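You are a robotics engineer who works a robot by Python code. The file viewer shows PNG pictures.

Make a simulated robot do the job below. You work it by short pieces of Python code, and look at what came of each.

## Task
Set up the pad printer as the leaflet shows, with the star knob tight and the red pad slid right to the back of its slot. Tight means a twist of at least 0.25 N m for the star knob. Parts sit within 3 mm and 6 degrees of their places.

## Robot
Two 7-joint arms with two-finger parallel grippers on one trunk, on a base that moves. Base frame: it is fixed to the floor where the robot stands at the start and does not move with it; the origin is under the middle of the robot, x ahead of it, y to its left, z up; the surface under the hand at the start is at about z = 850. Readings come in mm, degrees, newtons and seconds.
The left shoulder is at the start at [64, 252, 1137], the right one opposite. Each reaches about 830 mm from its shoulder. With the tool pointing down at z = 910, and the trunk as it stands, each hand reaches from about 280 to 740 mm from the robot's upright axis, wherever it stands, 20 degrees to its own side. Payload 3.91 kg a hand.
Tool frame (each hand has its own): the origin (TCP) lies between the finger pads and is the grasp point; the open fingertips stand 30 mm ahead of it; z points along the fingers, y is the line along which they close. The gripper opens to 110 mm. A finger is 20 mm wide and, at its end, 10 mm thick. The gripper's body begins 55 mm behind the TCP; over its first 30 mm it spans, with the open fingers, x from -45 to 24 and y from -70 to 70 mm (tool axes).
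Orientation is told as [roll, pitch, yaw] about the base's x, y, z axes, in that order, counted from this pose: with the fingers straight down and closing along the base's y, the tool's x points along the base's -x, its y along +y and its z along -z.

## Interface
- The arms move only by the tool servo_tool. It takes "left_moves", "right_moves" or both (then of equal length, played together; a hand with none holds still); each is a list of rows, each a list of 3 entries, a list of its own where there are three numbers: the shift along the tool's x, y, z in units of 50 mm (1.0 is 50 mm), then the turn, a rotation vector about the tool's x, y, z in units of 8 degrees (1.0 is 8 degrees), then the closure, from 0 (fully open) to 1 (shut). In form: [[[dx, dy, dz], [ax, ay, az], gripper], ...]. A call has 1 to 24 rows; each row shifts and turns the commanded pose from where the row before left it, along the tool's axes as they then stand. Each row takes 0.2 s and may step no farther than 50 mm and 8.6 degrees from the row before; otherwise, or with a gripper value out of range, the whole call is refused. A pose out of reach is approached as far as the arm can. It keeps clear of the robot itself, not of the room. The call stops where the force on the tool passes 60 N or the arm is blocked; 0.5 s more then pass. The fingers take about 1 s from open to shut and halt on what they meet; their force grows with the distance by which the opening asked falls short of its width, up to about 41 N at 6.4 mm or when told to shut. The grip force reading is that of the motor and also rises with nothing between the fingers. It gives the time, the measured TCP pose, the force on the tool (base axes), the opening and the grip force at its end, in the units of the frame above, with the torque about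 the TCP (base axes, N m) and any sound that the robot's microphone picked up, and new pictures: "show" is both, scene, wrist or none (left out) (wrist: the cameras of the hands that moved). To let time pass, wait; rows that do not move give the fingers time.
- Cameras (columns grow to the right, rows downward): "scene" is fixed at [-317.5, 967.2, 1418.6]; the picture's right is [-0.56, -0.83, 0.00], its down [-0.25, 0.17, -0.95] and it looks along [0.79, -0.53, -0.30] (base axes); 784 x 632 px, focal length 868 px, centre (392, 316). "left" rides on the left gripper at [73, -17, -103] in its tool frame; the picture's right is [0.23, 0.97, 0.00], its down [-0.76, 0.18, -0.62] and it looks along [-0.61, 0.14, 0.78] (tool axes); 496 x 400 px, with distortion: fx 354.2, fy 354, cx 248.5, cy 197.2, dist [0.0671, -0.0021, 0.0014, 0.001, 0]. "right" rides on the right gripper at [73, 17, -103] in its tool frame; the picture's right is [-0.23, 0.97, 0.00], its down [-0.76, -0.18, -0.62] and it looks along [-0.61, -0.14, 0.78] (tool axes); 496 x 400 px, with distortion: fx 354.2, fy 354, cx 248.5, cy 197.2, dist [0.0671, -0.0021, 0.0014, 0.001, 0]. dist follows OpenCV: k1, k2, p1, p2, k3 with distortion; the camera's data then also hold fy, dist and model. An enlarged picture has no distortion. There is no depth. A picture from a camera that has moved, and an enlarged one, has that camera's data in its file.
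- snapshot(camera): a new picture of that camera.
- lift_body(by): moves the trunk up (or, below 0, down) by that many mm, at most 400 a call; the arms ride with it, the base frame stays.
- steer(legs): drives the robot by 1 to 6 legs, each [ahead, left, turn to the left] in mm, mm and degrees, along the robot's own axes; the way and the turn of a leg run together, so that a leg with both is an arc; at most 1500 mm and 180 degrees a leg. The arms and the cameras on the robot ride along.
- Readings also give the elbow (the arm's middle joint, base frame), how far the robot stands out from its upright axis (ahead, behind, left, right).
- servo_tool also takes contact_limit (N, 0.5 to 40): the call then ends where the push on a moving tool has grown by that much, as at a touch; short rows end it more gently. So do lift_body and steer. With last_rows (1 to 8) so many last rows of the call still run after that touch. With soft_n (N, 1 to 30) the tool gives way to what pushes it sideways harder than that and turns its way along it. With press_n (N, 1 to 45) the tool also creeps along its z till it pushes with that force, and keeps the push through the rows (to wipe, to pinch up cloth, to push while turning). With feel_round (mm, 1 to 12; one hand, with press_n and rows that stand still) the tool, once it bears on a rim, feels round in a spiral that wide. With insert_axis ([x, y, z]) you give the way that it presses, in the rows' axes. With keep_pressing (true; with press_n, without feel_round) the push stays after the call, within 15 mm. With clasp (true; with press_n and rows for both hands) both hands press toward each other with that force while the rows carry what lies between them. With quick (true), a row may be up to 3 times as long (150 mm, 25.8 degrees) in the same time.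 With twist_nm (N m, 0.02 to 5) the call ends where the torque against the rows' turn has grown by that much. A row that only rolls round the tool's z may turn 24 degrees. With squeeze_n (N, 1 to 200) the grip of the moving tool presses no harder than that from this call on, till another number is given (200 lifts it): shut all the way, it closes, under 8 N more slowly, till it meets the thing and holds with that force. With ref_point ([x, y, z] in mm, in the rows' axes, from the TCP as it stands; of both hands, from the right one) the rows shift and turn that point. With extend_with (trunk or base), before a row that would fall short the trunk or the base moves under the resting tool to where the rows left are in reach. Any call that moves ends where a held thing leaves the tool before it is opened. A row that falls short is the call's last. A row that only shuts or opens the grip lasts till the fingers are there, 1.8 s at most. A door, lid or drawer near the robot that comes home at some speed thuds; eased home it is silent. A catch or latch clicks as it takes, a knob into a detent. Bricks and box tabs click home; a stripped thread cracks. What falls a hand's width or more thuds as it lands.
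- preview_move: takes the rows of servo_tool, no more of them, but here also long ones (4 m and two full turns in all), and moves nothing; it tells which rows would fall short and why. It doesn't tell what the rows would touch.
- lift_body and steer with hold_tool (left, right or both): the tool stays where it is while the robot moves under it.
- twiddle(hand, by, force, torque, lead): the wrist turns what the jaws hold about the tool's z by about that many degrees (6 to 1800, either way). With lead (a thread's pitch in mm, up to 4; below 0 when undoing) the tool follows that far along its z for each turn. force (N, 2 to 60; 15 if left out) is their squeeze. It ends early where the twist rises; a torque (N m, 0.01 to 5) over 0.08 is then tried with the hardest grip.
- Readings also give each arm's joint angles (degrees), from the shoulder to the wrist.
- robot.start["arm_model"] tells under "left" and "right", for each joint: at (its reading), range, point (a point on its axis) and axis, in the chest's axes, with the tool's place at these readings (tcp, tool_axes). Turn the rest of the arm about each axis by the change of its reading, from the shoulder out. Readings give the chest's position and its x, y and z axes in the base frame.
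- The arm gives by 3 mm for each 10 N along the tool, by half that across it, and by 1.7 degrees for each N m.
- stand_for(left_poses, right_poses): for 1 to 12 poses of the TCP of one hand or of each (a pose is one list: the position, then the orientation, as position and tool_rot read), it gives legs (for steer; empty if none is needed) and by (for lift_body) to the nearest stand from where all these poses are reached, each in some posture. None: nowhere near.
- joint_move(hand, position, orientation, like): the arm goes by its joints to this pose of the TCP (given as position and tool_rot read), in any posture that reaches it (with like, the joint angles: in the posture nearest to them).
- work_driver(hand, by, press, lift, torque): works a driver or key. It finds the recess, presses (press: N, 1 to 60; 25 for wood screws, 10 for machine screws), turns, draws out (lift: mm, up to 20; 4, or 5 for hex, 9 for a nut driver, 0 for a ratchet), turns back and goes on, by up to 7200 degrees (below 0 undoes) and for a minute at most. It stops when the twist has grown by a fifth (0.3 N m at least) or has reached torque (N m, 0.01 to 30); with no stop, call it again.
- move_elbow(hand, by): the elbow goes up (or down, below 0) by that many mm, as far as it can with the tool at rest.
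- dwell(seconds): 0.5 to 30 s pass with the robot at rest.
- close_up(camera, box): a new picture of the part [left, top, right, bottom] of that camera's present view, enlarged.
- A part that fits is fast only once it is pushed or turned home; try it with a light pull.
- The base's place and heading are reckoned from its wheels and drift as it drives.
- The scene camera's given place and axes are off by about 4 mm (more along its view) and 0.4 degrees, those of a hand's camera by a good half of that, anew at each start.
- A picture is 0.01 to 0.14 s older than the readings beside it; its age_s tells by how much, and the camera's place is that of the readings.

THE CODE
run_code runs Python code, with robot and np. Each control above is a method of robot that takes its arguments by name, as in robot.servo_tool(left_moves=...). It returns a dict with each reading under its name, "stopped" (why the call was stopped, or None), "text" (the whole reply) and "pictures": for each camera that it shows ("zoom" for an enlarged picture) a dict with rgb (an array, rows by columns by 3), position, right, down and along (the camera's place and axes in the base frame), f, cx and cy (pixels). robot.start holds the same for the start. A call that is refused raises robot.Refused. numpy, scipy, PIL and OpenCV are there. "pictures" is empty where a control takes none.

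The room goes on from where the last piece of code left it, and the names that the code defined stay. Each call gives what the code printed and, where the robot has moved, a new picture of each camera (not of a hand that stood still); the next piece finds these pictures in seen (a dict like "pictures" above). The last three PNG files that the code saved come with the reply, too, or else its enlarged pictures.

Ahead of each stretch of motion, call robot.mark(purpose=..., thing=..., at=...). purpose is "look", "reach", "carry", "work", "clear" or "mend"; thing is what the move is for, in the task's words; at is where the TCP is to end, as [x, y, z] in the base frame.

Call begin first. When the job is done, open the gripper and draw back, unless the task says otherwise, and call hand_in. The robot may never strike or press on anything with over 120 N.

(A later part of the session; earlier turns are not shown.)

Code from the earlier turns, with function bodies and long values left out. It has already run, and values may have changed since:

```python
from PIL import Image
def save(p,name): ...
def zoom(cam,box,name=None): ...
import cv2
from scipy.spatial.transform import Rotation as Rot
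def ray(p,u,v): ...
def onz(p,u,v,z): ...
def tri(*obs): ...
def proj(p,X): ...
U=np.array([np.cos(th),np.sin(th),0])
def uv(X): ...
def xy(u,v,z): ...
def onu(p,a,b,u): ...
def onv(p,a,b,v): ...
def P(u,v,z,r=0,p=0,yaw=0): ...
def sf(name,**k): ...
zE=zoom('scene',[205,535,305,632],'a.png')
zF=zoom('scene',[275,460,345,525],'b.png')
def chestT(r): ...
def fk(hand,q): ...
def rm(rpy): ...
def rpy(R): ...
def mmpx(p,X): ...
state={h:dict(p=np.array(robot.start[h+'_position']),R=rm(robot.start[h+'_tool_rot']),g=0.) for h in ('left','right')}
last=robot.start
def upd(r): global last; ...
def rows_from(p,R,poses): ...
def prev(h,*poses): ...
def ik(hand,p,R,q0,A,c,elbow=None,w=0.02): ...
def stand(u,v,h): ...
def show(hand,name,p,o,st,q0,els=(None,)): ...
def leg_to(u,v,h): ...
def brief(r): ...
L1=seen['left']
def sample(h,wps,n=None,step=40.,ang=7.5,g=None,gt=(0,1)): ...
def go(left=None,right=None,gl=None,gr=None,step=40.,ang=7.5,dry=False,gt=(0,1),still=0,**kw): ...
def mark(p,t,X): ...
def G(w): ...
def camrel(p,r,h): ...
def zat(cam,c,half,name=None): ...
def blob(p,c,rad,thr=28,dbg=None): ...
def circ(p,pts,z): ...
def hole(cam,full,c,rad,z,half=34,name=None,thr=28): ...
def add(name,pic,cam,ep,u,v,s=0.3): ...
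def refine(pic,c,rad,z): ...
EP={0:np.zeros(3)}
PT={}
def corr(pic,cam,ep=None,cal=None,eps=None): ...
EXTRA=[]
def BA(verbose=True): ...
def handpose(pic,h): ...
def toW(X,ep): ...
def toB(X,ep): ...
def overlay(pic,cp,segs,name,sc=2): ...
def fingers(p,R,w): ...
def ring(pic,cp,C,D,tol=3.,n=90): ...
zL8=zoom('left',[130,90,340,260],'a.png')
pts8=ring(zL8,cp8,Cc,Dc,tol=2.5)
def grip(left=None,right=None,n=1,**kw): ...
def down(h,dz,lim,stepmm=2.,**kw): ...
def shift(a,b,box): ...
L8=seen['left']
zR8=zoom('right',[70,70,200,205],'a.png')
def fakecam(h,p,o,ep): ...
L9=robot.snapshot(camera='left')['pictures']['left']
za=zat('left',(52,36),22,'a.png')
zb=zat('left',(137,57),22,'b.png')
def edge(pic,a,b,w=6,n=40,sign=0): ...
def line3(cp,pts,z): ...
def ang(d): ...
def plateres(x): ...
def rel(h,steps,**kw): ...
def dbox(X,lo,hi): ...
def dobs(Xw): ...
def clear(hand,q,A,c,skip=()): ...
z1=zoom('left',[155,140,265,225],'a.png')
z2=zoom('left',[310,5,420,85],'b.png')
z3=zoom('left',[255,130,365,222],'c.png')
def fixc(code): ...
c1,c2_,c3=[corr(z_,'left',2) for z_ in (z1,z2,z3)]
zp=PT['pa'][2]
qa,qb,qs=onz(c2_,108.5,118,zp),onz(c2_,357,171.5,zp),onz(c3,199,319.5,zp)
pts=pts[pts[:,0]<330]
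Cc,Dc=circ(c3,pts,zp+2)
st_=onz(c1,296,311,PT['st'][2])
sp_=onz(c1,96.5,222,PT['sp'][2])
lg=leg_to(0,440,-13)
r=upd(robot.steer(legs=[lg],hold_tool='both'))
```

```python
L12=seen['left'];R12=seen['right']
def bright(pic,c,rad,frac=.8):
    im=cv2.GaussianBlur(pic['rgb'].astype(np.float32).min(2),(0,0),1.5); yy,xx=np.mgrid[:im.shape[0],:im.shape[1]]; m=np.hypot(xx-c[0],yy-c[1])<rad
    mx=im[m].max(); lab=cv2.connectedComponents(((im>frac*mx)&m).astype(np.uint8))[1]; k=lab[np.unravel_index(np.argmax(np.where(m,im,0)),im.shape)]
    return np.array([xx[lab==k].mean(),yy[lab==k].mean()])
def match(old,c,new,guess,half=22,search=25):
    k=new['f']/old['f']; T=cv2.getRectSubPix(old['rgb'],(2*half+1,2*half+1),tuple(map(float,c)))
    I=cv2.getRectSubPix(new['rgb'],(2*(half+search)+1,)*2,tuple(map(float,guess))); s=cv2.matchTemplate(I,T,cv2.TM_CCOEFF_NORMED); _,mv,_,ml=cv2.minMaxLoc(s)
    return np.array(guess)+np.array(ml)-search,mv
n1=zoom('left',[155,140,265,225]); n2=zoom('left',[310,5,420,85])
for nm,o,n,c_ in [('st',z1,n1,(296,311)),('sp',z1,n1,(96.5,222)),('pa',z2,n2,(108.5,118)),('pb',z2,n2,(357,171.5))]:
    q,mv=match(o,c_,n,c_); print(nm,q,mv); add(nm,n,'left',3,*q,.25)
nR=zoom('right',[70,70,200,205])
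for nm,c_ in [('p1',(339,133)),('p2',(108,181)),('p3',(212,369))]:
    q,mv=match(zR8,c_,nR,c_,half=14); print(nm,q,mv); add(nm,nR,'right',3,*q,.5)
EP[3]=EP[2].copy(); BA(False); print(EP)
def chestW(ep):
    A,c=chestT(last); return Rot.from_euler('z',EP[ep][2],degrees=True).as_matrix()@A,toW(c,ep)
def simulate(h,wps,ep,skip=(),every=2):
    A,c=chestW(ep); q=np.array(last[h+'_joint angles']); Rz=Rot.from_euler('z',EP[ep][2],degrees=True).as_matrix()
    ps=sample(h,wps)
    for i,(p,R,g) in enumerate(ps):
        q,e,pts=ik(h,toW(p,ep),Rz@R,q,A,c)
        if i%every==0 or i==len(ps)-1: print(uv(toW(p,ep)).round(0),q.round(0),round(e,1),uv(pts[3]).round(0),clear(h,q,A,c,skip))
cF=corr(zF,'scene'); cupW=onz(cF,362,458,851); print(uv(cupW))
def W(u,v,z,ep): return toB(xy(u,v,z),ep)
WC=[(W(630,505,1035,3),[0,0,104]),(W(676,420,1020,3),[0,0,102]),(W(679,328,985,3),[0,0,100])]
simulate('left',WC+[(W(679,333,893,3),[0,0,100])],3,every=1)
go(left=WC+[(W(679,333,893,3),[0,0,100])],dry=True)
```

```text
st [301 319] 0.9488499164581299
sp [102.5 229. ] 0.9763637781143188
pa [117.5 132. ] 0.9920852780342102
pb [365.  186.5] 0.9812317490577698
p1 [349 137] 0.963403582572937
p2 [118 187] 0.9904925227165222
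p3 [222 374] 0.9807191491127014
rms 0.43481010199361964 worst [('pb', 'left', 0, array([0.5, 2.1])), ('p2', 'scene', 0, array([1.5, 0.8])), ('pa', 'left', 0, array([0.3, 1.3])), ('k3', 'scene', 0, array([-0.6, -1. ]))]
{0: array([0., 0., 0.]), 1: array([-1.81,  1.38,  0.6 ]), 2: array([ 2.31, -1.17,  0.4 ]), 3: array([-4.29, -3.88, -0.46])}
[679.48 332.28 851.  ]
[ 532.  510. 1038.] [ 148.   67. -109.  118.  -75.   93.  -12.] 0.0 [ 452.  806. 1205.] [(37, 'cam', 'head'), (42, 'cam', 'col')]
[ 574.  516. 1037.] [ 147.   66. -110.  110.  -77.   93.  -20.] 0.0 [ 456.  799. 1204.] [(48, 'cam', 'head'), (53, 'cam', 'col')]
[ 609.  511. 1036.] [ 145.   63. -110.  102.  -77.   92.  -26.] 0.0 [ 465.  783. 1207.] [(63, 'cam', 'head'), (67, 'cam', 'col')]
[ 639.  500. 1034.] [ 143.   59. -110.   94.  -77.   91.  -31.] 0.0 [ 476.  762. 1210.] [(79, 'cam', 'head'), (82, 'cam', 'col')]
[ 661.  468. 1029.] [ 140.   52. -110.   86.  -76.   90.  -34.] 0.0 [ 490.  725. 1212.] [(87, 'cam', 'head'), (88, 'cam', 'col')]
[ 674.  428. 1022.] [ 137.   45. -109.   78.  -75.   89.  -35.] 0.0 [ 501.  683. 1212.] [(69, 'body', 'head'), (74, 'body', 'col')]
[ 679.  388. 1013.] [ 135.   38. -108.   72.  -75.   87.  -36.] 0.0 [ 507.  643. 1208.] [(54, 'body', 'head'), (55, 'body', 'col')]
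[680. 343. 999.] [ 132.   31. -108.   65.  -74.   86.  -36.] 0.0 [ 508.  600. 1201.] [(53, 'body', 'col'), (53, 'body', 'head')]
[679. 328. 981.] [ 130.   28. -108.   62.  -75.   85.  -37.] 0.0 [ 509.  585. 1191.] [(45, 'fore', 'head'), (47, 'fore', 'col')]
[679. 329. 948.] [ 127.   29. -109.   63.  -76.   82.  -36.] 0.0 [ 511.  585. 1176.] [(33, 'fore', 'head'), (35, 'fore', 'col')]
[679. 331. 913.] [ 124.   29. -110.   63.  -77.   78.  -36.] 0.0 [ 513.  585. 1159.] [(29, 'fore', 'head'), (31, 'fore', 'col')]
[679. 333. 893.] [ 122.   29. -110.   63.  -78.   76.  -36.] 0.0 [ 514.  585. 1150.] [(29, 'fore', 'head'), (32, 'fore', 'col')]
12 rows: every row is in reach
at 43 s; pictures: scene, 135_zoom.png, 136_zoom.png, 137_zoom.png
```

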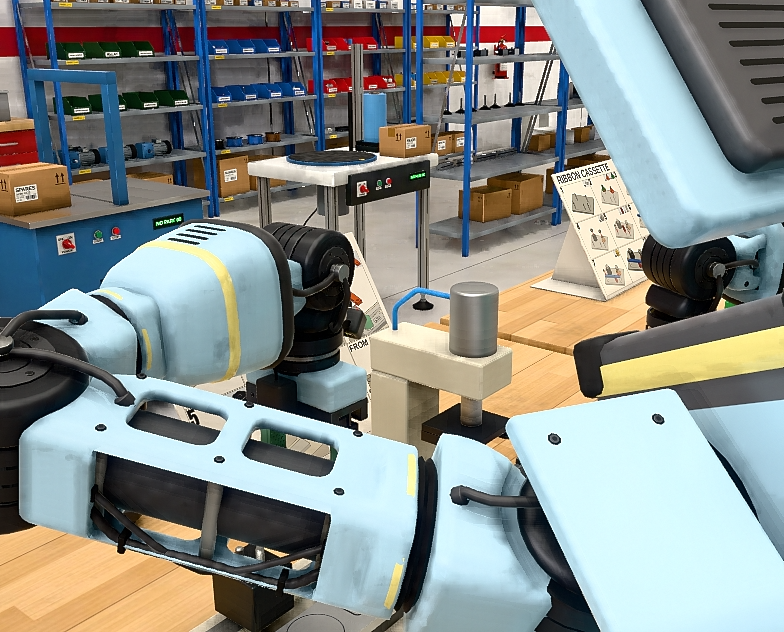

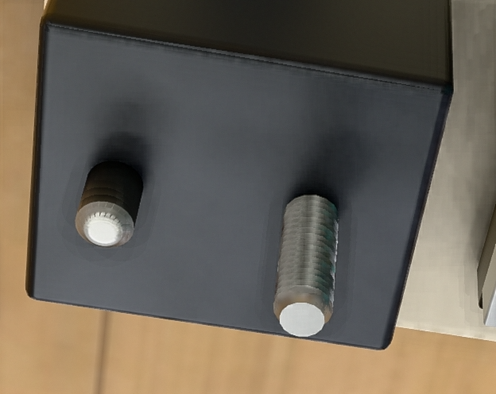

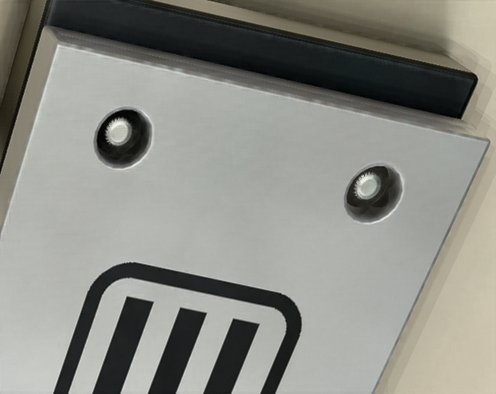

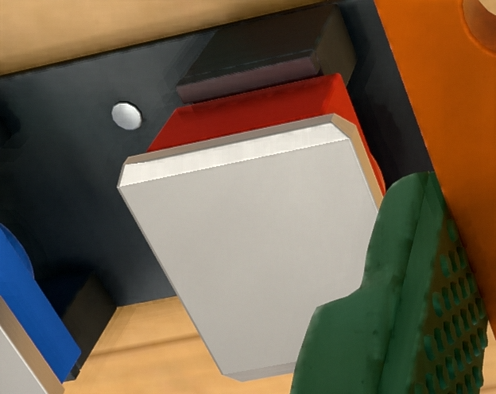

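```python
mark('reach','green ink cup',W(679,333,893,3))
r=go(left=WC,step=32,gl=G(74))
L13=robot.snapshot(camera='left')['pictures']['left']
print(clear('left',np.array(last['left_joint angles']),*chestW(3)))
c_=proj(corr(L13,'left',3),cupW+[0,0,35]); print(c_)
zCu=zat('left',c_,75,'a.png')
```

```text
t 46.2 stopped None base [-137.2, 418.6, -11.8]
  left uvz [680.81 335.86 985.9 ] rot [0.0, -0.1, 100.2] F [0.5, -0.4, -0.2] T [0.0, -0.04, -0.01] w 74.8 0.1 elbow [ 511.  593. 1191.] q [ 130.   28. -108.   62.  -75.   85.  -36.]
  right uvz [ 296.63  166.7  1006.  ] rot [0.0, -0.2, 18.9] F [-0.5, 0.0, -0.7] T [0.03, 0.01, 0.02] w 28.9 41.1 elbow [ 117.  -83. 1178.] q [ 126.   31.  -87.  120.  -80.   92. -121.]
  > left joints allow a turn about the tool's z of: [130.0, -220.0]
[(46, 'fore', 'head'), (47, 'fore', 'hose')]
[242.99  87.5 ]
at 46 s; pictures: scene, left, a.png
```

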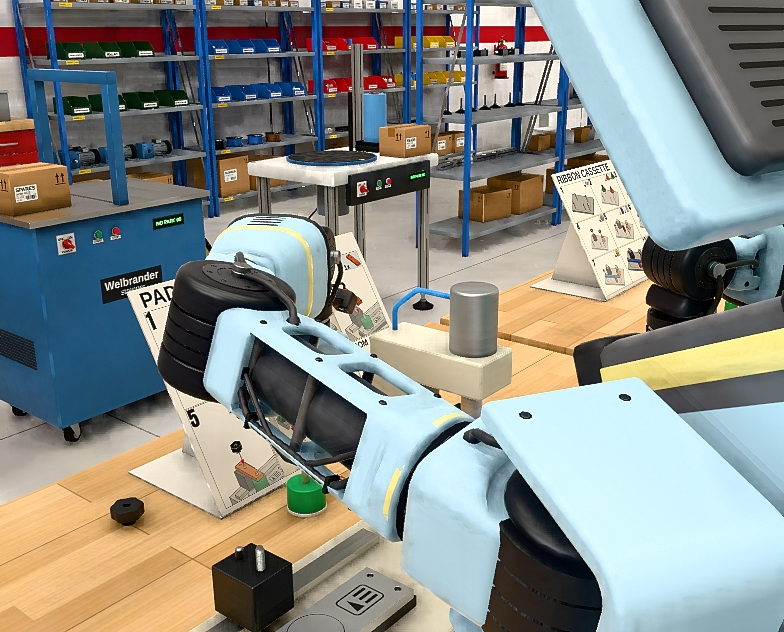

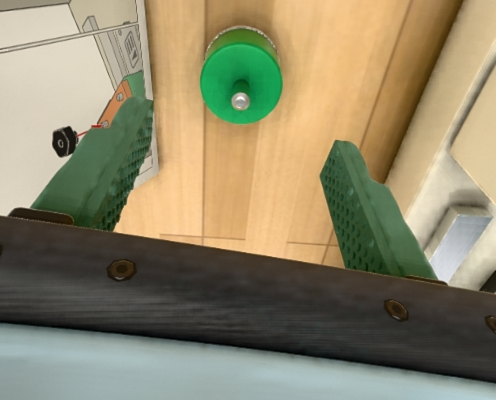

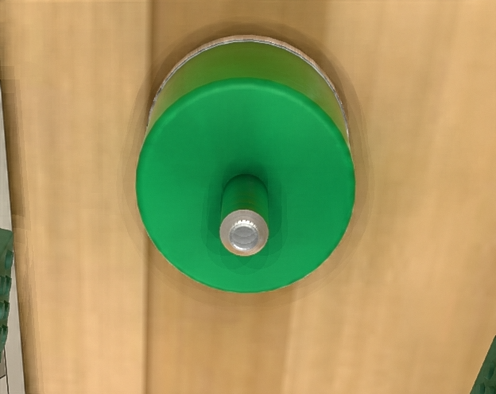

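```python
cc=corr(zCu,'left',3); t1=tri((cc,243.5,236),(corr(zF,'scene'),348,60)); print(uv(t1[0]),t1[1],uv(onz(cc,245.5,185,885.5)),uv(onz(cc,243.5,236,908)))
ph,_=handpose(L13,'left'); off=np.array(last['left_position'])-ph; print(off)
g=toB(onz(cc,243.5,236,908),3)+off/2; g[2]=892
mark('reach','green ink cup',g)
r=go(left=[(g+[0,0,50],[0,0,100]),(g,[0,0,100])],step=20,gl=G(70))
L14=robot.snapshot(camera='left')['pictures']['left']
print(clear('left',np.array(last['left_joint angles']),*chestW(3)))
```

```text
[680.36 331.84 907.95] [0.45, 0.45] [680.76 330.15 885.5 ] [680.71 332.13 908.  ]
[-0.38 -0.94 -0.06]
t 47.9 stopped None base [-137.2, 418.6, -11.8]
  left uvz [683.12 339.42 892.3 ] rot [0.0, -0.2, 99.8] F [-0.3, -0.3, 0.8] T [-0.04, 0.0, -0.01] w 70.5 0.0 elbow [ 517.  589. 1148.] q [ 121.   28. -110.   62.  -78.   76.  -37.]
  right uvz [ 296.82  166.63 1005.6 ] rot [0.0, -0.2, 18.9] F [0.1, -0.8, -1.3] T [0.02, -0.03, 0.02] w 28.9 40.8 elbow [ 119.  -83. 1185.] q [ 125.   31.  -88.  120.  -80.   92. -121.]
  > left joints allow a turn about the tool's z of: [130.0, -210.0]
[(29, 'fore', 'head'), (31, 'fore', 'col')]
at 48 s; pictures: scene, left
```

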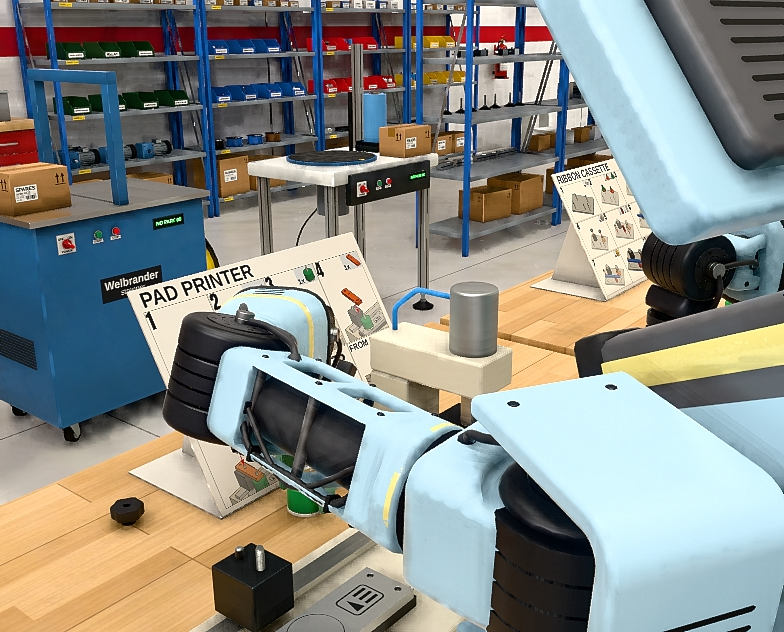

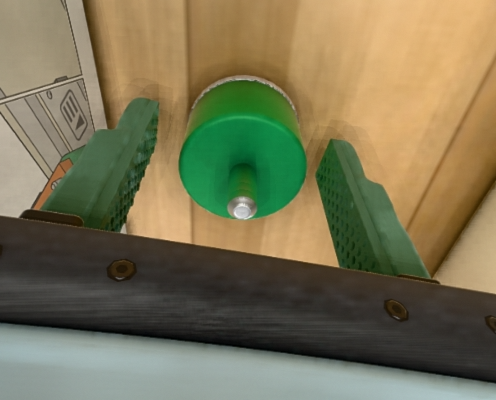

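```python
mark('reach','green ink cup',state['left']['p'])
r=grip(left=1,squeeze_n=30)
L15=robot.snapshot(camera='left')['pictures']['left']; r15=last
zcup0=zoom('left',[165,65,320,230],'a.png')
pl=state['left']['p']
WC=[(pl+[0,0,60],state['left']['R']),(W(676,400,1005,3),[0,0,102]),(W(625,500,1030,3),[0,0,105]),(W(505,515,1028,3),[0,0,108]),(W(444,548,992,3),[0,0,108])]
simulate('left',WC+[(W(444,564,963,3),[0,0,108])],3,every=1)
go(left=WC+[(W(444,564,963,3),[0,0,108])],dry=True)
```

```text
t 49.6 stopped None base [-137.2, 418.6, -11.8]
  left uvz [683.25 339.48 892.4 ] rot [0.0, -0.2, 99.8] F [-0.5, -0.3, 0.2] T [0.01, -0.01, 0.02] w 47.3 24.7 elbow [ 517.  589. 1148.] q [ 121.   28. -110.   62.  -78.   76.  -37.]
  right uvz [ 296.6  166.6 1005.9] rot [0.0, -0.2, 18.9] F [-0.3, 0.5, -2.1] T [0.0, 0.03, 0.0] w 28.9 40.9 elbow [ 119.  -83. 1185.] q [ 125.   31.  -88.  120.  -80.   92. -121.]
  > left joints allow a turn about the tool's z of: [130.0, -210.0]
[681. 332. 914.] [ 123.   28. -110.   62.  -77.   78.  -37.] 0.0 [ 512.  583. 1160.] [(30, 'fore', 'head'), (32, 'fore', 'col')]
[681. 332. 951.] [ 127.   29. -109.   62.  -76.   82.  -37.] 0.0 [ 511.  586. 1178.] [(36, 'fore', 'head'), (38, 'fore', 'col')]
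[680. 351. 980.] [ 130.   32. -108.   66.  -75.   84.  -36.] 0.0 [ 510.  607. 1193.] [(54, 'body', 'col'), (54, 'body', 'head')]
[ 678.  391. 1001.] [ 133.   39. -109.   73.  -75.   86.  -35.] 0.0 [ 508.  648. 1205.] [(53, 'body', 'head'), (55, 'body', 'col')]
[ 670.  427. 1014.] [ 136.   45. -109.   79.  -76.   88.  -33.] 0.0 [ 501.  686. 1210.] [(65, 'body', 'head'), (69, 'body', 'col')]
[ 655.  468. 1024.] [ 139.   52. -109.   87.  -77.   89.  -32.] 0.0 [ 490.  729. 1212.] [(81, 'cam', 'head'), (82, 'cam', 'col')]
[ 632.  497. 1030.] [ 142.   59. -109.   96.  -77.   91.  -28.] 0.0 [ 476.  763. 1209.] [(71, 'cam', 'head'), (74, 'cam', 'col')]
[ 598.  505. 1030.] [ 143.   63. -109.  104.  -77.   91.  -23.] 0.0 [ 466.  784. 1206.] [(52, 'cam', 'head'), (56, 'cam', 'col')]
[ 557.  507. 1029.] [ 145.   66. -109.  113.  -77.   92.  -15.] 0.0 [ 458.  799. 1204.] [(34, 'cam', 'head'), (40, 'cam', 'col')]
[ 517.  512. 1028.] [ 146.   68. -109.  122.  -76.   92.   -8.] 0.0 [ 450.  812. 1201.] [(36, 'cam', 'head'), (41, 'cam', 'col')]
[ 480.  525. 1022.] [ 147.   72. -109.  130.  -76.   92.   -3.] 0.0 [ 438.  830. 1193.] [(46, 'cam', 'head'), (52, 'cam', 'col')]
[ 449.  543. 1001.] [ 147.   77. -110.  138.  -79.   91.    0.] 0.0 [ 424.  850. 1178.] [(62, 'cam', 'head'), (72, 'cam', 'cyl')]
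[443. 556. 978.] [ 145.   80. -112.  141.  -83.   90.   -0.] 0.0 [ 413.  863. 1164.] [(52, 'body', 'block'), (75, 'cam', 'head')]
[444. 564. 963.] [ 143.   82. -113.  141.  -86.   89.   -2.] 0.0 [ 406.  870. 1156.] [(36, 'body', 'block'), (71, 'wrist', 'block')]
14 rows: every row is in reach
at 50 s; pictures: scene, left, a.png
```

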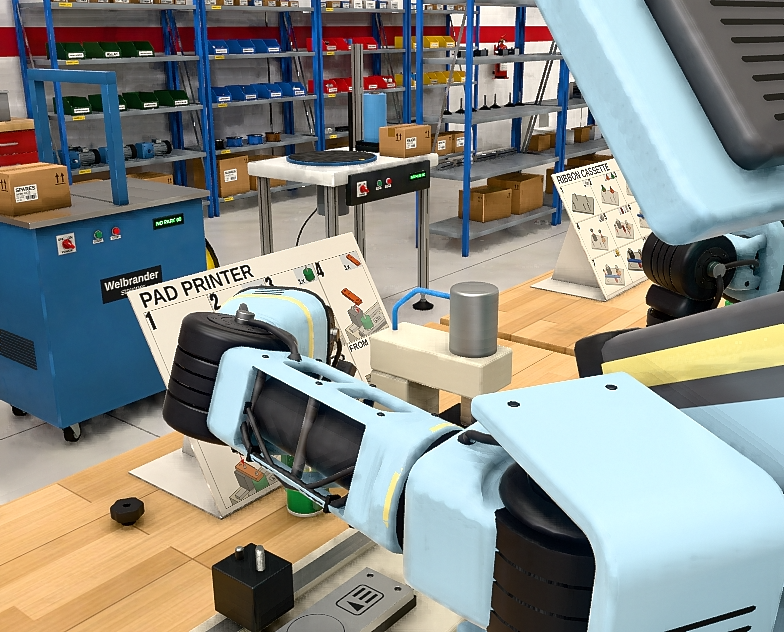

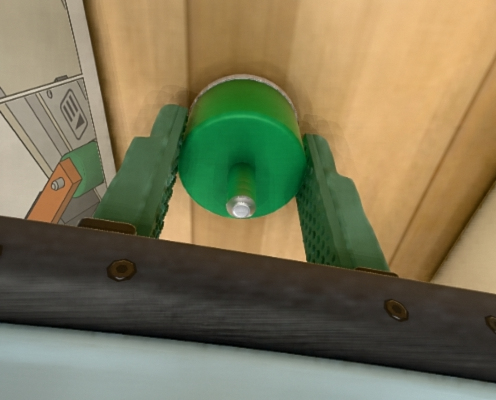

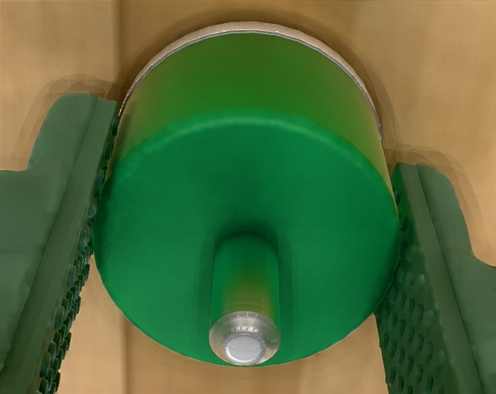

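```python
WC[-1]=(W(444,556,980,3),[0,0,108]); WC[-2]=(W(500,515,1026,3),[0,0,108])
mark('carry','green ink cup',W(444,564,963,3))
r=go(left=WC,step=28,still=1)
L16=robot.snapshot(camera='left')['pictures']['left']; r16=last
zcup1=zoom('left',[165,65,320,230],'a.png'); zpl=zoom('left',[130,0,380,160],'b.png')
```

```text
t 54.0 stopped None base [-137.2, 418.6, -11.8]
  left uvz [443.71 562.1  979.  ] rot [-0.2, 0.4, 107.8] F [-0.1, 0.7, -1.2] T [0.0, 0.0, -0.01] w 47.3 24.5 elbow [ 410.  868. 1157.] q [ 143.   81. -110.  141.  -83.   90.   -1.]
  right uvz [ 296.79  166.54 1005.9 ] rot [0.0, -0.2, 18.9] F [-0.1, 0.1, -1.1] T [0.01, 0.03, 0.01] w 28.9 41.2 elbow [ 119.  -83. 1185.] q [ 125.   31.  -88.  120.  -81.   92. -121.]
  > left joints allow a turn about the tool's z of: [170.0, -170.0]
at 54 s; pictures: scene, left, a.png, b.png
```

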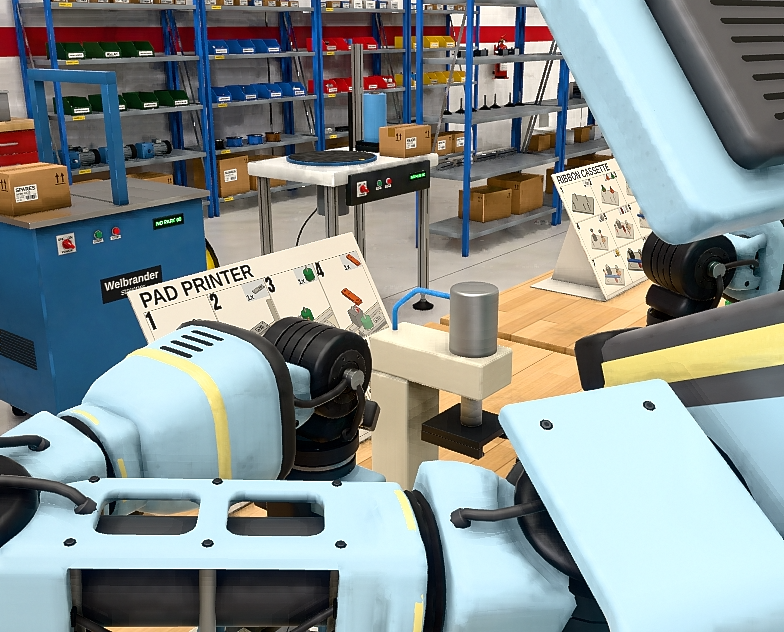

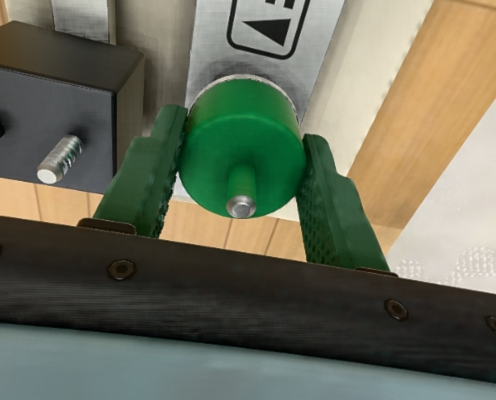

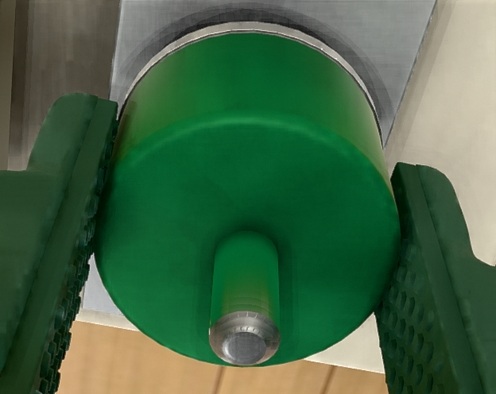

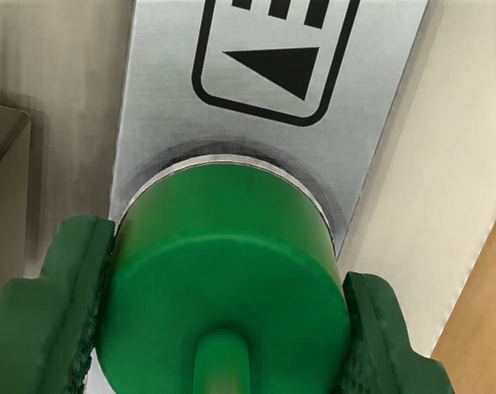

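```python
zst=zat('left',(48,175),20,'a.png')
cp8=corr(zL8,'left',1); C8,D8=circ(cp8,pts8,872.3)
dP=PT['hs']-(PT['ha']+PT['hb'])/2; dP/=np.linalg.norm(dP); nP=np.array([-dP[1],dP[0],0])
tri8=[onz(cp8,*a,872.3)-C8 for a in [(227,52),(349,47),(332,103)]]; tl=np.array([[a@dP,a@nP] for a in tri8]); print(tl)
ph,Rh=handpose(L16,'left'); phW=toW(ph,3); off=np.array(last['left_position'])-ph; print('off',off)
cpl=corr(zpl,'left',3); dB=np.array([np.cos(np.radians(107.59)),np.sin(np.radians(107.59)),0]); nB=np.array([-dB[1],dB[0],0])
eL=edge(zpl,(135,4),(110,200),w=3); eR=edge(zpl,(428,4),(339,255),w=3)
for z_ in (920,921.5,923):
    mL,dL,_=line3(cpl,eL,z_); mR,dR,_=line3(cpl,eR,z_)
    T=np.array([onz(cpl,*a,z_) for a in [(222,52),(319,47),(304,101)]]); Cs=T-tl[:,:1]*dB-tl[:,1:]*nB
    print(z_,'width',(mR-mL)@nB,ang(dL),ang(dR),'centre',uv(Cs.mean(0)),Cs.std(0),'edge mid offset',((mR+mL)/2-Cs.mean(0))@nB)
cu=corr(zcup1,'left',3)
for dz in (14,15.6,17): print(dz,'pin',uv(onz(cu,243,347,phW[2]+dz)),'topcircle',uv(onz(cu,246,241,phW[2]+dz-22)))
ringpts=[(122,103),(150,60),(190,33),(245,22),(300,32),(345,66),(375,110)]
print('ring',circ(cu,ringpts,phW[2]+15.6-57)[1],uv(circ(cu,ringpts,phW[2]+15.6-57)[0]),'hand',uv(phW))
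q=bright(zst,proj(zst,onz(L16,46,176.5,981)),80); print(q,uv(onz(corr(zst,'left',3),*q,981.3)))
```

```text
[[-49.51  -9.56]
 [-54.81   9.79]
 [-44.28   9.76]]
off [-1.33 -0.09 -0.42]
920 width 57.85816904594104 107.34360001596865 107.56907887351142 centre [444.21 566.05 920.  ] [0.22 0.25 0.  ] edge mid offset -0.16666295372118123
921.5 width 57.3273533898856 107.34360001596869 107.56907887351142 centre [444.38 565.72 921.5 ] [0.14 0.21 0.  ] edge mid offset -0.13457476741428276
923 width 56.79653773383017 107.34360001596869 107.5690788735114 centre [444.55 565.4  923.  ] [0.07 0.18 0.  ] edge mid offset -0.10248658110753227
14 pin [444.67 556.78 993.42] topcircle [445.18 553.7  971.42]
15.6 pin [444.92 555.44 995.02] topcircle [445.37 552.67 973.02]
17 pin [445.14 554.27 996.42] topcircle [445.54 551.77 974.42]
ring 49.72138231111602 [444.95 555.84 938.02] hand [444.27 555.78 979.42]
[234.34 209.36] [511.1  566.02 981.3 ]
at 54 s; pictures: a.png
```

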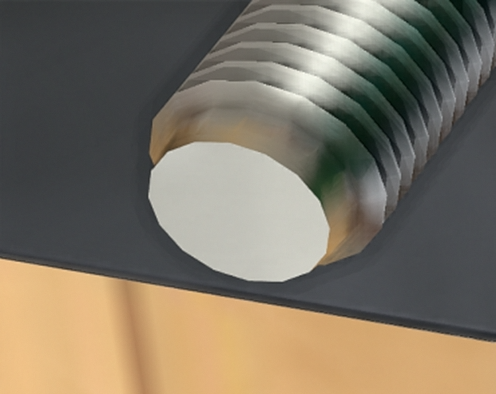

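```python
d=Rot.from_euler('z',-EP[3][2],degrees=True).apply(xy(-0.4,9.8,0))
p0=state['left']['p'].copy(); mark('carry','green ink cup',p0+d+[0,0,-15])
r=rel('left',[(d*.45+[0,0,-2],[.1,-.3,0]),(d*.45+[0,0,-3.5],[.1,-.3,0]),(d*.1+[0,0,-3],)]+[([0,0,-1.5],)]*7,contact_limit=4)
print(uv(state['left']['p']-p0))
zcup2=zoom('left',[165,65,320,230],'a.png'); zpl2=zoom('left',[130,0,380,160],'b.png')
```

```text
t 56.3 stopped stopped in row 9 (left hand): the force on the tool changed by as much as was asked; the commanded pose now lies on the row's line, as far along as the tool got base [-137.2, 418.6, -11.8]
  left uvz [444.18 571.3  965.2 ] rot [-0.8, 0.3, 107.6] F [0.8, -0.1, 0.2] T [0.01, 0.03, 0.02] w 47.3 24.5 elbow [ 400.  881. 1155.] q [ 141.   84. -110.  142.  -87.   90.   -2.]
  right uvz [ 296.6  166.6 1005.8] rot [0.0, -0.2, 18.9] F [-0.1, -0.5, -1.3] T [-0.02, -0.01, -0.02] w 28.9 41.0 elbow [ 119.  -83. 1185.] q [ 125.   31.  -88.  120.  -81.   92. -121.]
  > left joints allow a turn about the tool's z of: [170.0, -170.0]
  > stopped in row 9 (left hand): the force on the tool changed by as much as was asked; the commanded pose now lies on the row's line, as far along as the tool got
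[  0.47   9.21 -13.8 ]
at 56 s; pictures: scene, left, a.png, b.png
```

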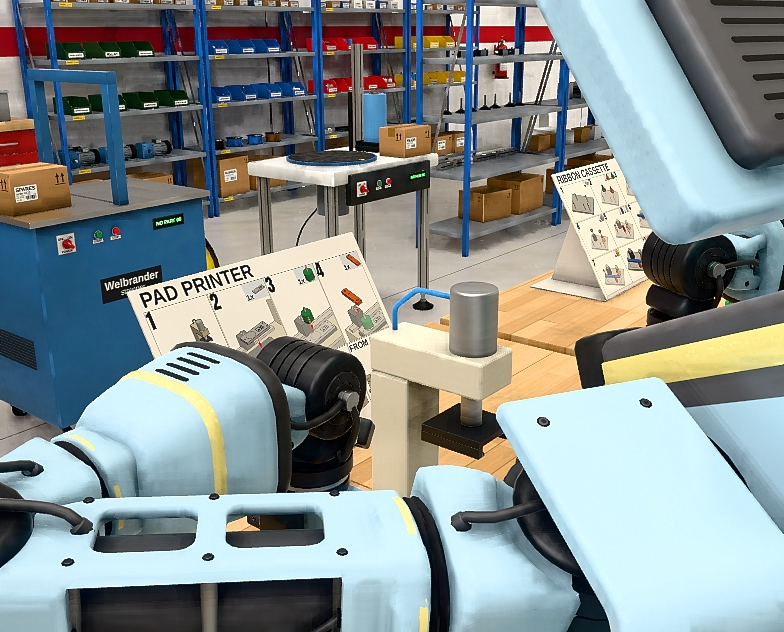

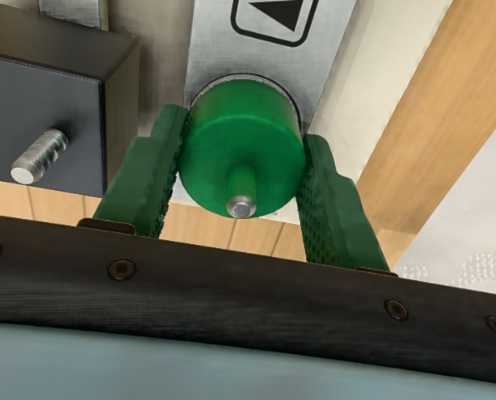

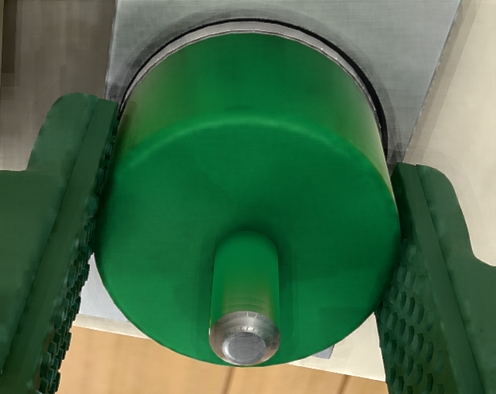

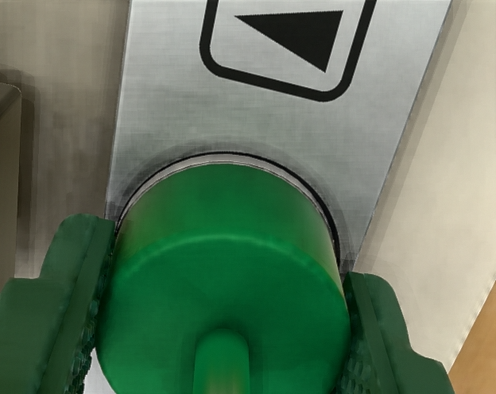

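```python
mark('clear','green ink cup',state['left']['p']+[0,0,70])
r=rel('left',[([0,0,-.5],None,G(50)),([0,0,0],None,G(60)),([0,0,0],None,G(60))])
zcup3=zoom('left',[165,65,320,230],'a.png')
qR=np.array(last['right_joint angles'])
for st in [(-20,560,18),(-20,620,10),(-20,620,25),(-20,660,0),(-20,680,10),(-20,700,-5),(0,720,-12),(-40,700,18)]:
    S_=stand(*st); sh=uv(S_[0]@np.array([20,-252,0])+S_[1]); print(st,'shoulder',sh.round(0))
    for nm,p_,yaw in [('hover',(420,565,1030),17),('put',(476,565,987),17)]:
        q,e,pts=ik('right',xy(*p_),rm([0,0,yaw]),qR,*S_); print('   ',nm,q.round(0),round(e,1),uv(pts[3]).round(0),clear('right',q,*S_,skip=('block',)))
```

```text
t 57.0 stopped None base [-137.2, 418.6, -11.8]
  left uvz [443.86 571.62 965.1 ] rot [-0.8, 0.3, 107.6] F [0.8, 0.6, -0.5] T [0.02, 0.0, -0.01] w 60.2 0.1 elbow [ 400.  881. 1155.] q [ 141.   84. -110.  142.  -87.   90.   -2.]
  right uvz [ 296.69  166.57 1005.9 ] rot [0.0, -0.2, 18.9] F [-0.2, -0.1, -0.9] T [0.01, 0.02, 0.0] w 28.9 40.7 elbow [ 119.  -83. 1185.] q [ 125.   31.  -88.  120.  -81.   92. -121.]
  > left joints allow a turn about the tool's z of: [170.0, -170.0]
(-20, 560, 18) shoulder [  41.  308. 1137.]
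    hover [128.  13. -89.  98. -78.  92. -94.] 0.0 [ 365.  262. 1203.] [(-27, 'fore', 'cyl'), (0, 'elbow', 'cyl')]
    put [ 123.   11.  -92.   87.  -84.   90. -103.] 0.0 [ 372.  274. 1174.] [(-55, 'fore', 'cyl'), (-18, 'fore', 'hose')]
(-20, 620, 10) shoulder [   5.  362. 1137.]
    hover [ 128.   13.  -89.   97.  -79.   92. -102.] 0.0 [ 321.  273. 1201.] [(-6, 'fore', 'cyl'), (30, 'elbow', 'cyl')]
    put [ 123.    9.  -91.   85.  -84.   90. -112.] 0.0 [ 331.  293. 1173.] [(-29, 'fore', 'cyl'), (-7, 'fore', 'head')]
(-20, 620, 25) shoulder [  71.  377. 1137.]
    hover [129.  33. -89. 113. -78.  93. -91.] 0.0 [ 378.  260. 1199.] [(-33, 'fore', 'cyl'), (-9, 'elbow', 'cyl')]
    put [ 123.   31.  -92.  102.  -84.   90. -100.] 0.0 [ 386.  270. 1171.] [(-61, 'fore', 'cyl'), (-27, 'fore', 'hose')]
(-20, 660, 0) shoulder [ -40.  401. 1137.]
    hover [ 127.    6.  -88.   90.  -80.   93. -112.] 0.0 [ 271.  295. 1199.] [(27, 'fore', 'cyl'), (50, 'fore', 'head')]
    put [ 123.    1.  -91.   76.  -84.   90. -122.] 0.0 [ 283.  324. 1171.] [(9, 'fore', 'cyl'), (12, 'fore', 'head')]
(-20, 680, 10) shoulder [   5.  422. 1137.]
    hover [ 128.   22.  -89.  103.  -79.   93. -106.] 0.0 [ 302.  280. 1198.] [(5, 'fore', 'cyl'), (36, 'fore', 'head')]
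    put [ 123.   18.  -91.   90.  -84.   91. -115.] 0.0 [ 315.  301. 1171.] [(-17, 'fore', 'cyl'), (-3, 'fore', 'head')]
(-20, 700, -5) shoulder [ -62.  444. 1137.]
    hover [ 127.    5.  -88.   87.  -80.   93. -119.] 0.0 [ 240.  315. 1197.] [(50, 'fore', 'cyl'), (63, 'fore', 'head')]
    put [ 123.   -1.  -91.   72.  -84.   91. -129.] 0.0 [ 256.  348. 1170.] [(30, 'fore', 'head'), (34, 'fore', 'cyl')]
(0, 720, -12) shoulder [ -73.  471. 1137.]
    hover [ 127.    1.  -88.   86.  -80.   93. -123.] 0.0 [ 223.  328. 1198.] [(63, 'fore', 'cyl'), (73, 'fore', 'head')]
    put [ 123.   -6.  -91.   70.  -84.   91. -133.] 0.0 [ 242.  364. 1171.] [(42, 'fore', 'head'), (47, 'fore', 'cyl')]
(-40, 700, 18) shoulder [  21.  448. 1137.]
    hover [ 128.   35.  -89.  108.  -79.   94. -105.] 0.0 [ 305.  280. 1192.] [(2, 'fore', 'cyl'), (32, 'fore', 'head')]
    put [ 123.   31.  -92.   96.  -85.   91. -114.] 0.0 [ 319.  299. 1169.] [(-20, 'fore', 'cyl'), (-6, 'fore', 'head')]
at 57 s; pictures: scene, left, a.png
```

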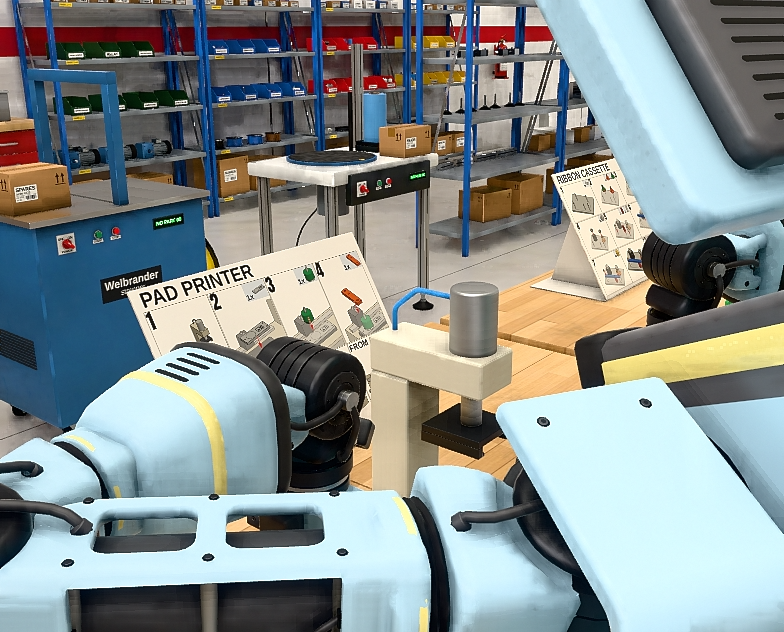

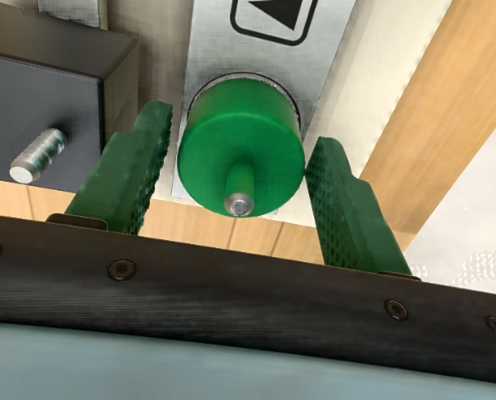

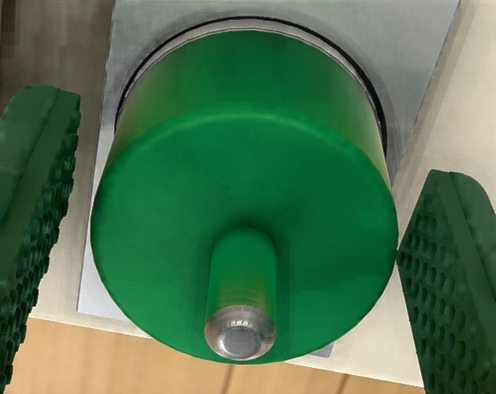

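```python
a=cv2.resize(L8['rgb'][0:110,356:496],None,fx=4,fy=4,interpolation=cv2.INTER_CUBIC); b=cv2.resize(L9['rgb'][0:110,356:496],None,fx=4,fy=4,interpolation=cv2.INTER_CUBIC)
Image.fromarray(np.hstack([a,b])).save('a.png')
t=tri((corr(L8,'left',2),378,29),(corr(L9,'left',2),415,56)); print(uv(t[0]),t[1])
t=tri((corr(L8,'left',2),430,38),(corr(L9,'left',2),469,70)); print(uv(t[0]),t[1])
c1_=corr(L1,'left',1)
for px in [(417,47),(410,57),(424,48),(432,80),(398,123),(412,127)]: print(px,uv(onz(c1_,*px,0)),uv(onz(c1_,*px,150)))
Image.fromarray(cv2.resize(L1['rgb'][0:180,280:496],None,fx=4,fy=4,interpolation=cv2.INTER_CUBIC)).save('b.png')
```

```text
[ 26.   553.76 372.13] [0.85, 0.85]
[-29.79 536.27 460.24] [1.46, 1.46]
(417, 47) [309.57 800.11   0.  ] [282.47 724.43 150.  ]
(410, 57) [345.26 793.94   0.  ] [314.14 718.96 150.  ]
(424, 48) [307.71 825.62  -0.  ] [280.82 747.07 150.  ]
(432, 80) [404.15 915.58   0.  ] [366.39 826.89 150.  ]
(398, 123) [590.87 879.95   0.  ] [532.06 795.27 150.  ]
(412, 127) [595.4  943.69   0.  ] [536.08 851.83 150.  ]
at 57 s; pictures: a.png, b.png
```

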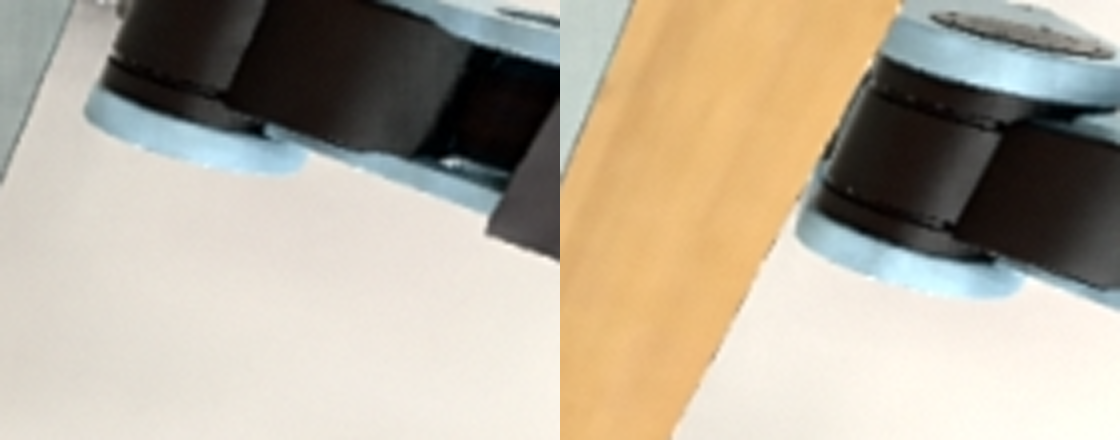

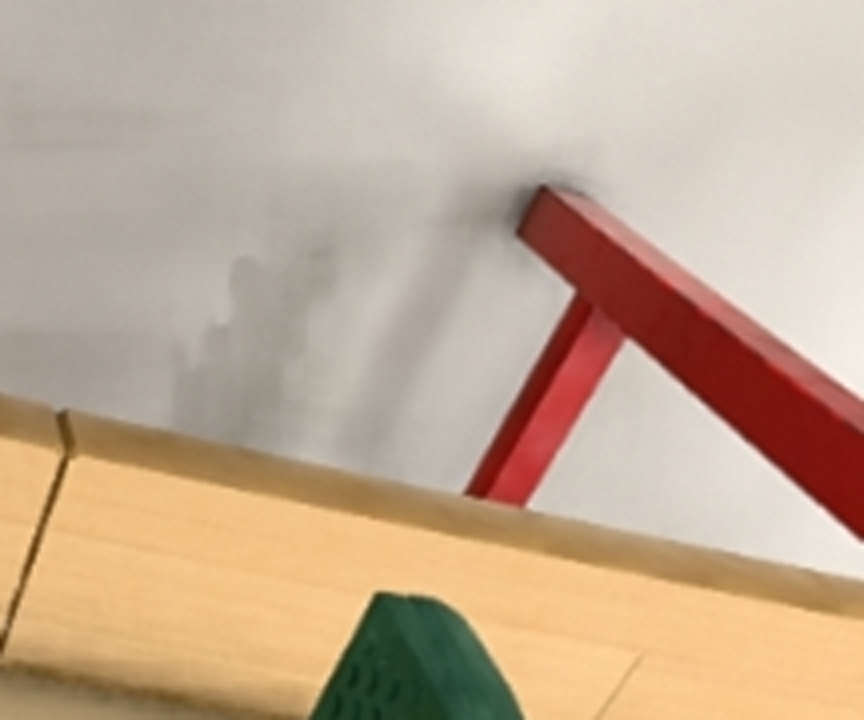

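```python
pl=state['left']['p']
Rt=Rot.from_rotvec(24*U,degrees=True).as_matrix()@rm([0,0,100])
WC=[(pl+[0,0,55],state['left']['R']),(W(425,570,1065,3),Rt)]
simulate('left',WC,3); go(left=WC,dry=True)
mark('clear','green ink cup',WC[-1][0])
r=go(left=WC,step=25,ang=6)
L17=seen['left']
```

```text
[443. 566. 985.] [ 143.   83. -108.  142.  -83.   92.   -2.] 0.0 [ 404.  873. 1158.] [(59, 'body', 'block'), (85, 'cam', 'head')]
[ 442.  566. 1035.] [ 149.   78. -104.  139.  -73.  101.   -1.] 0.0 [ 419.  855. 1182.] [(78, 'cam', 'head'), (83, 'cam', 'cyl')]
[ 433.  568. 1060.] [ 151.   69. -104.  136.  -67.  110.    1.] 0.0 [ 441.  820. 1211.] [(60, 'cam', 'head'), (64, 'cam', 'cyl')]
[ 425.  570. 1065.] [ 151.   65. -105.  136.  -65.  114.    3.] 0.0 [ 452.  800. 1224.] [(50, 'cam', 'head'), (57, 'cam', 'cyl')]
7 rows: every row is in reach
t 58.9 stopped None base [-137.2, 418.7, -11.8]
  left uvz [ 426.12  576.22 1064.1 ] rot [3.6, -23.8, 99.5] F [-0.1, 0.4, 0.9] T [0.03, 0.01, 0.0] w 60.2 0.0 elbow [ 452.  806. 1220.] q [ 149.   65. -104.  137.  -65.  115.    3.]
  right uvz [ 296.69  166.57 1005.8 ] rot [0.0, -0.2, 18.9] F [0.0, 0.1, -1.2] T [-0.04, -0.01, -0.01] w 28.9 40.2 elbow [ 118.  -82. 1180.] q [ 125.   31.  -88.  120.  -81.   92. -121.]
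  > left joints allow a turn about the tool's z of: [170.0, -170.0]
at 59 s; pictures: scene, left
```

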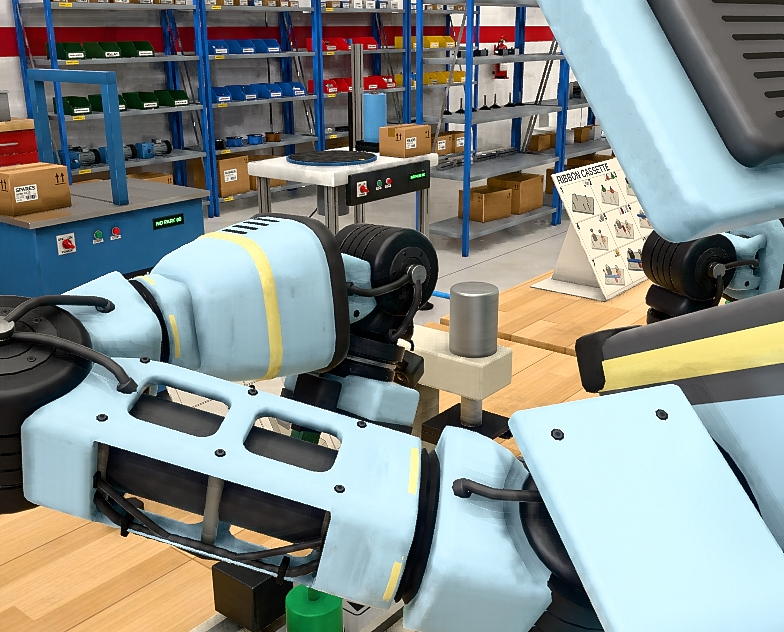

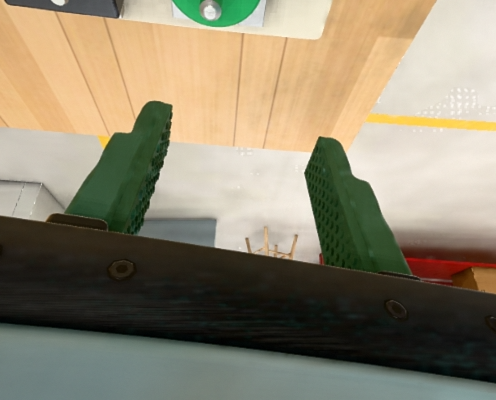

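```python
print(uv(onz(corr(L17,'left',3),265,228,0)),uv(onz(corr(L17,'left',3),330,150,851)),uv(onz(corr(L17,'left',3),450,123,0)))
S_=stand(-60,760,3)
for nm,p_,yaw in [('hover',(420,565,1030),17),('put',(476,565,987),17)]:
    q,e,pts=ik('right',xy(*p_),rm([0,0,yaw]),qR,*S_); print('   ',nm,q.round(0),round(e,1),uv(pts[3]).round(0),clear('right',q,*S_,skip=('block',)))
def leg_between(a,b):
    d=xy(b[0]-a[0],b[1]-a[1],0)[:2]; dt=b[2]-a[2]; an_=np.radians(a[2]+dt/2); k=np.sinc(np.radians(dt)/2/np.pi)
    return [float((d[0]*np.cos(an_)+d[1]*np.sin(an_))/k),float((-d[0]*np.sin(an_)+d[1]*np.cos(an_))/k),float(dt)]
mark('carry','orange bar',xy(298,573,1006))
r=upd(robot.steer(legs=[leg_to(-55,580,3),leg_between((-55,580,3),(-55,765,3))])); brief(r); print(r['stands out'],uv(np.r_[r['robot x, y, heading'][:2],0]))
```

```text
[ 182.91 1450.17    0.  ] [373.85 603.12 851.  ] [-281.59  869.05    0.  ]
    hover [ 126.   20.  -89.   89.  -81.   94. -125.] 0.0 [ 218.  333. 1191.] [(66, 'fore', 'cyl'), (73, 'fore', 'head')]
    put [ 122.   14.  -92.   74.  -85.   91. -134.] 0.0 [ 239.  368. 1168.] [(43, 'fore', 'head'), (50, 'fore', 'cyl')]
t 62.7 stopped None base [-282.2, 709.2, 2.2]
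  left uvz [ 329.31 1002.5  1064.9 ] rot [3.5, -23.6, 113.9] F [-0.6, -0.3, -0.4] T [0.0, -0.03, -0.03] w 60.2 0.1 elbow [ 298. 1230. 1221.] q [ 149.   65. -104.  136.  -65.  115.    3.]
  right uvz [ 305.24  573.76 1007.4 ] rot [0.1, -0.2, 33.2] F [-0.2, -0.4, -1.3] T [0.01, 0.0, -0.01] w 28.9 40.8 elbow [ 191.  287. 1183.] q [ 125.   31.  -88.  120.  -81.   92. -121.]
[447.0, 291.0, 608.0, 456.0] [-49.23 761.69   0.  ]
at 63 s; pictures: scene, right, left
```

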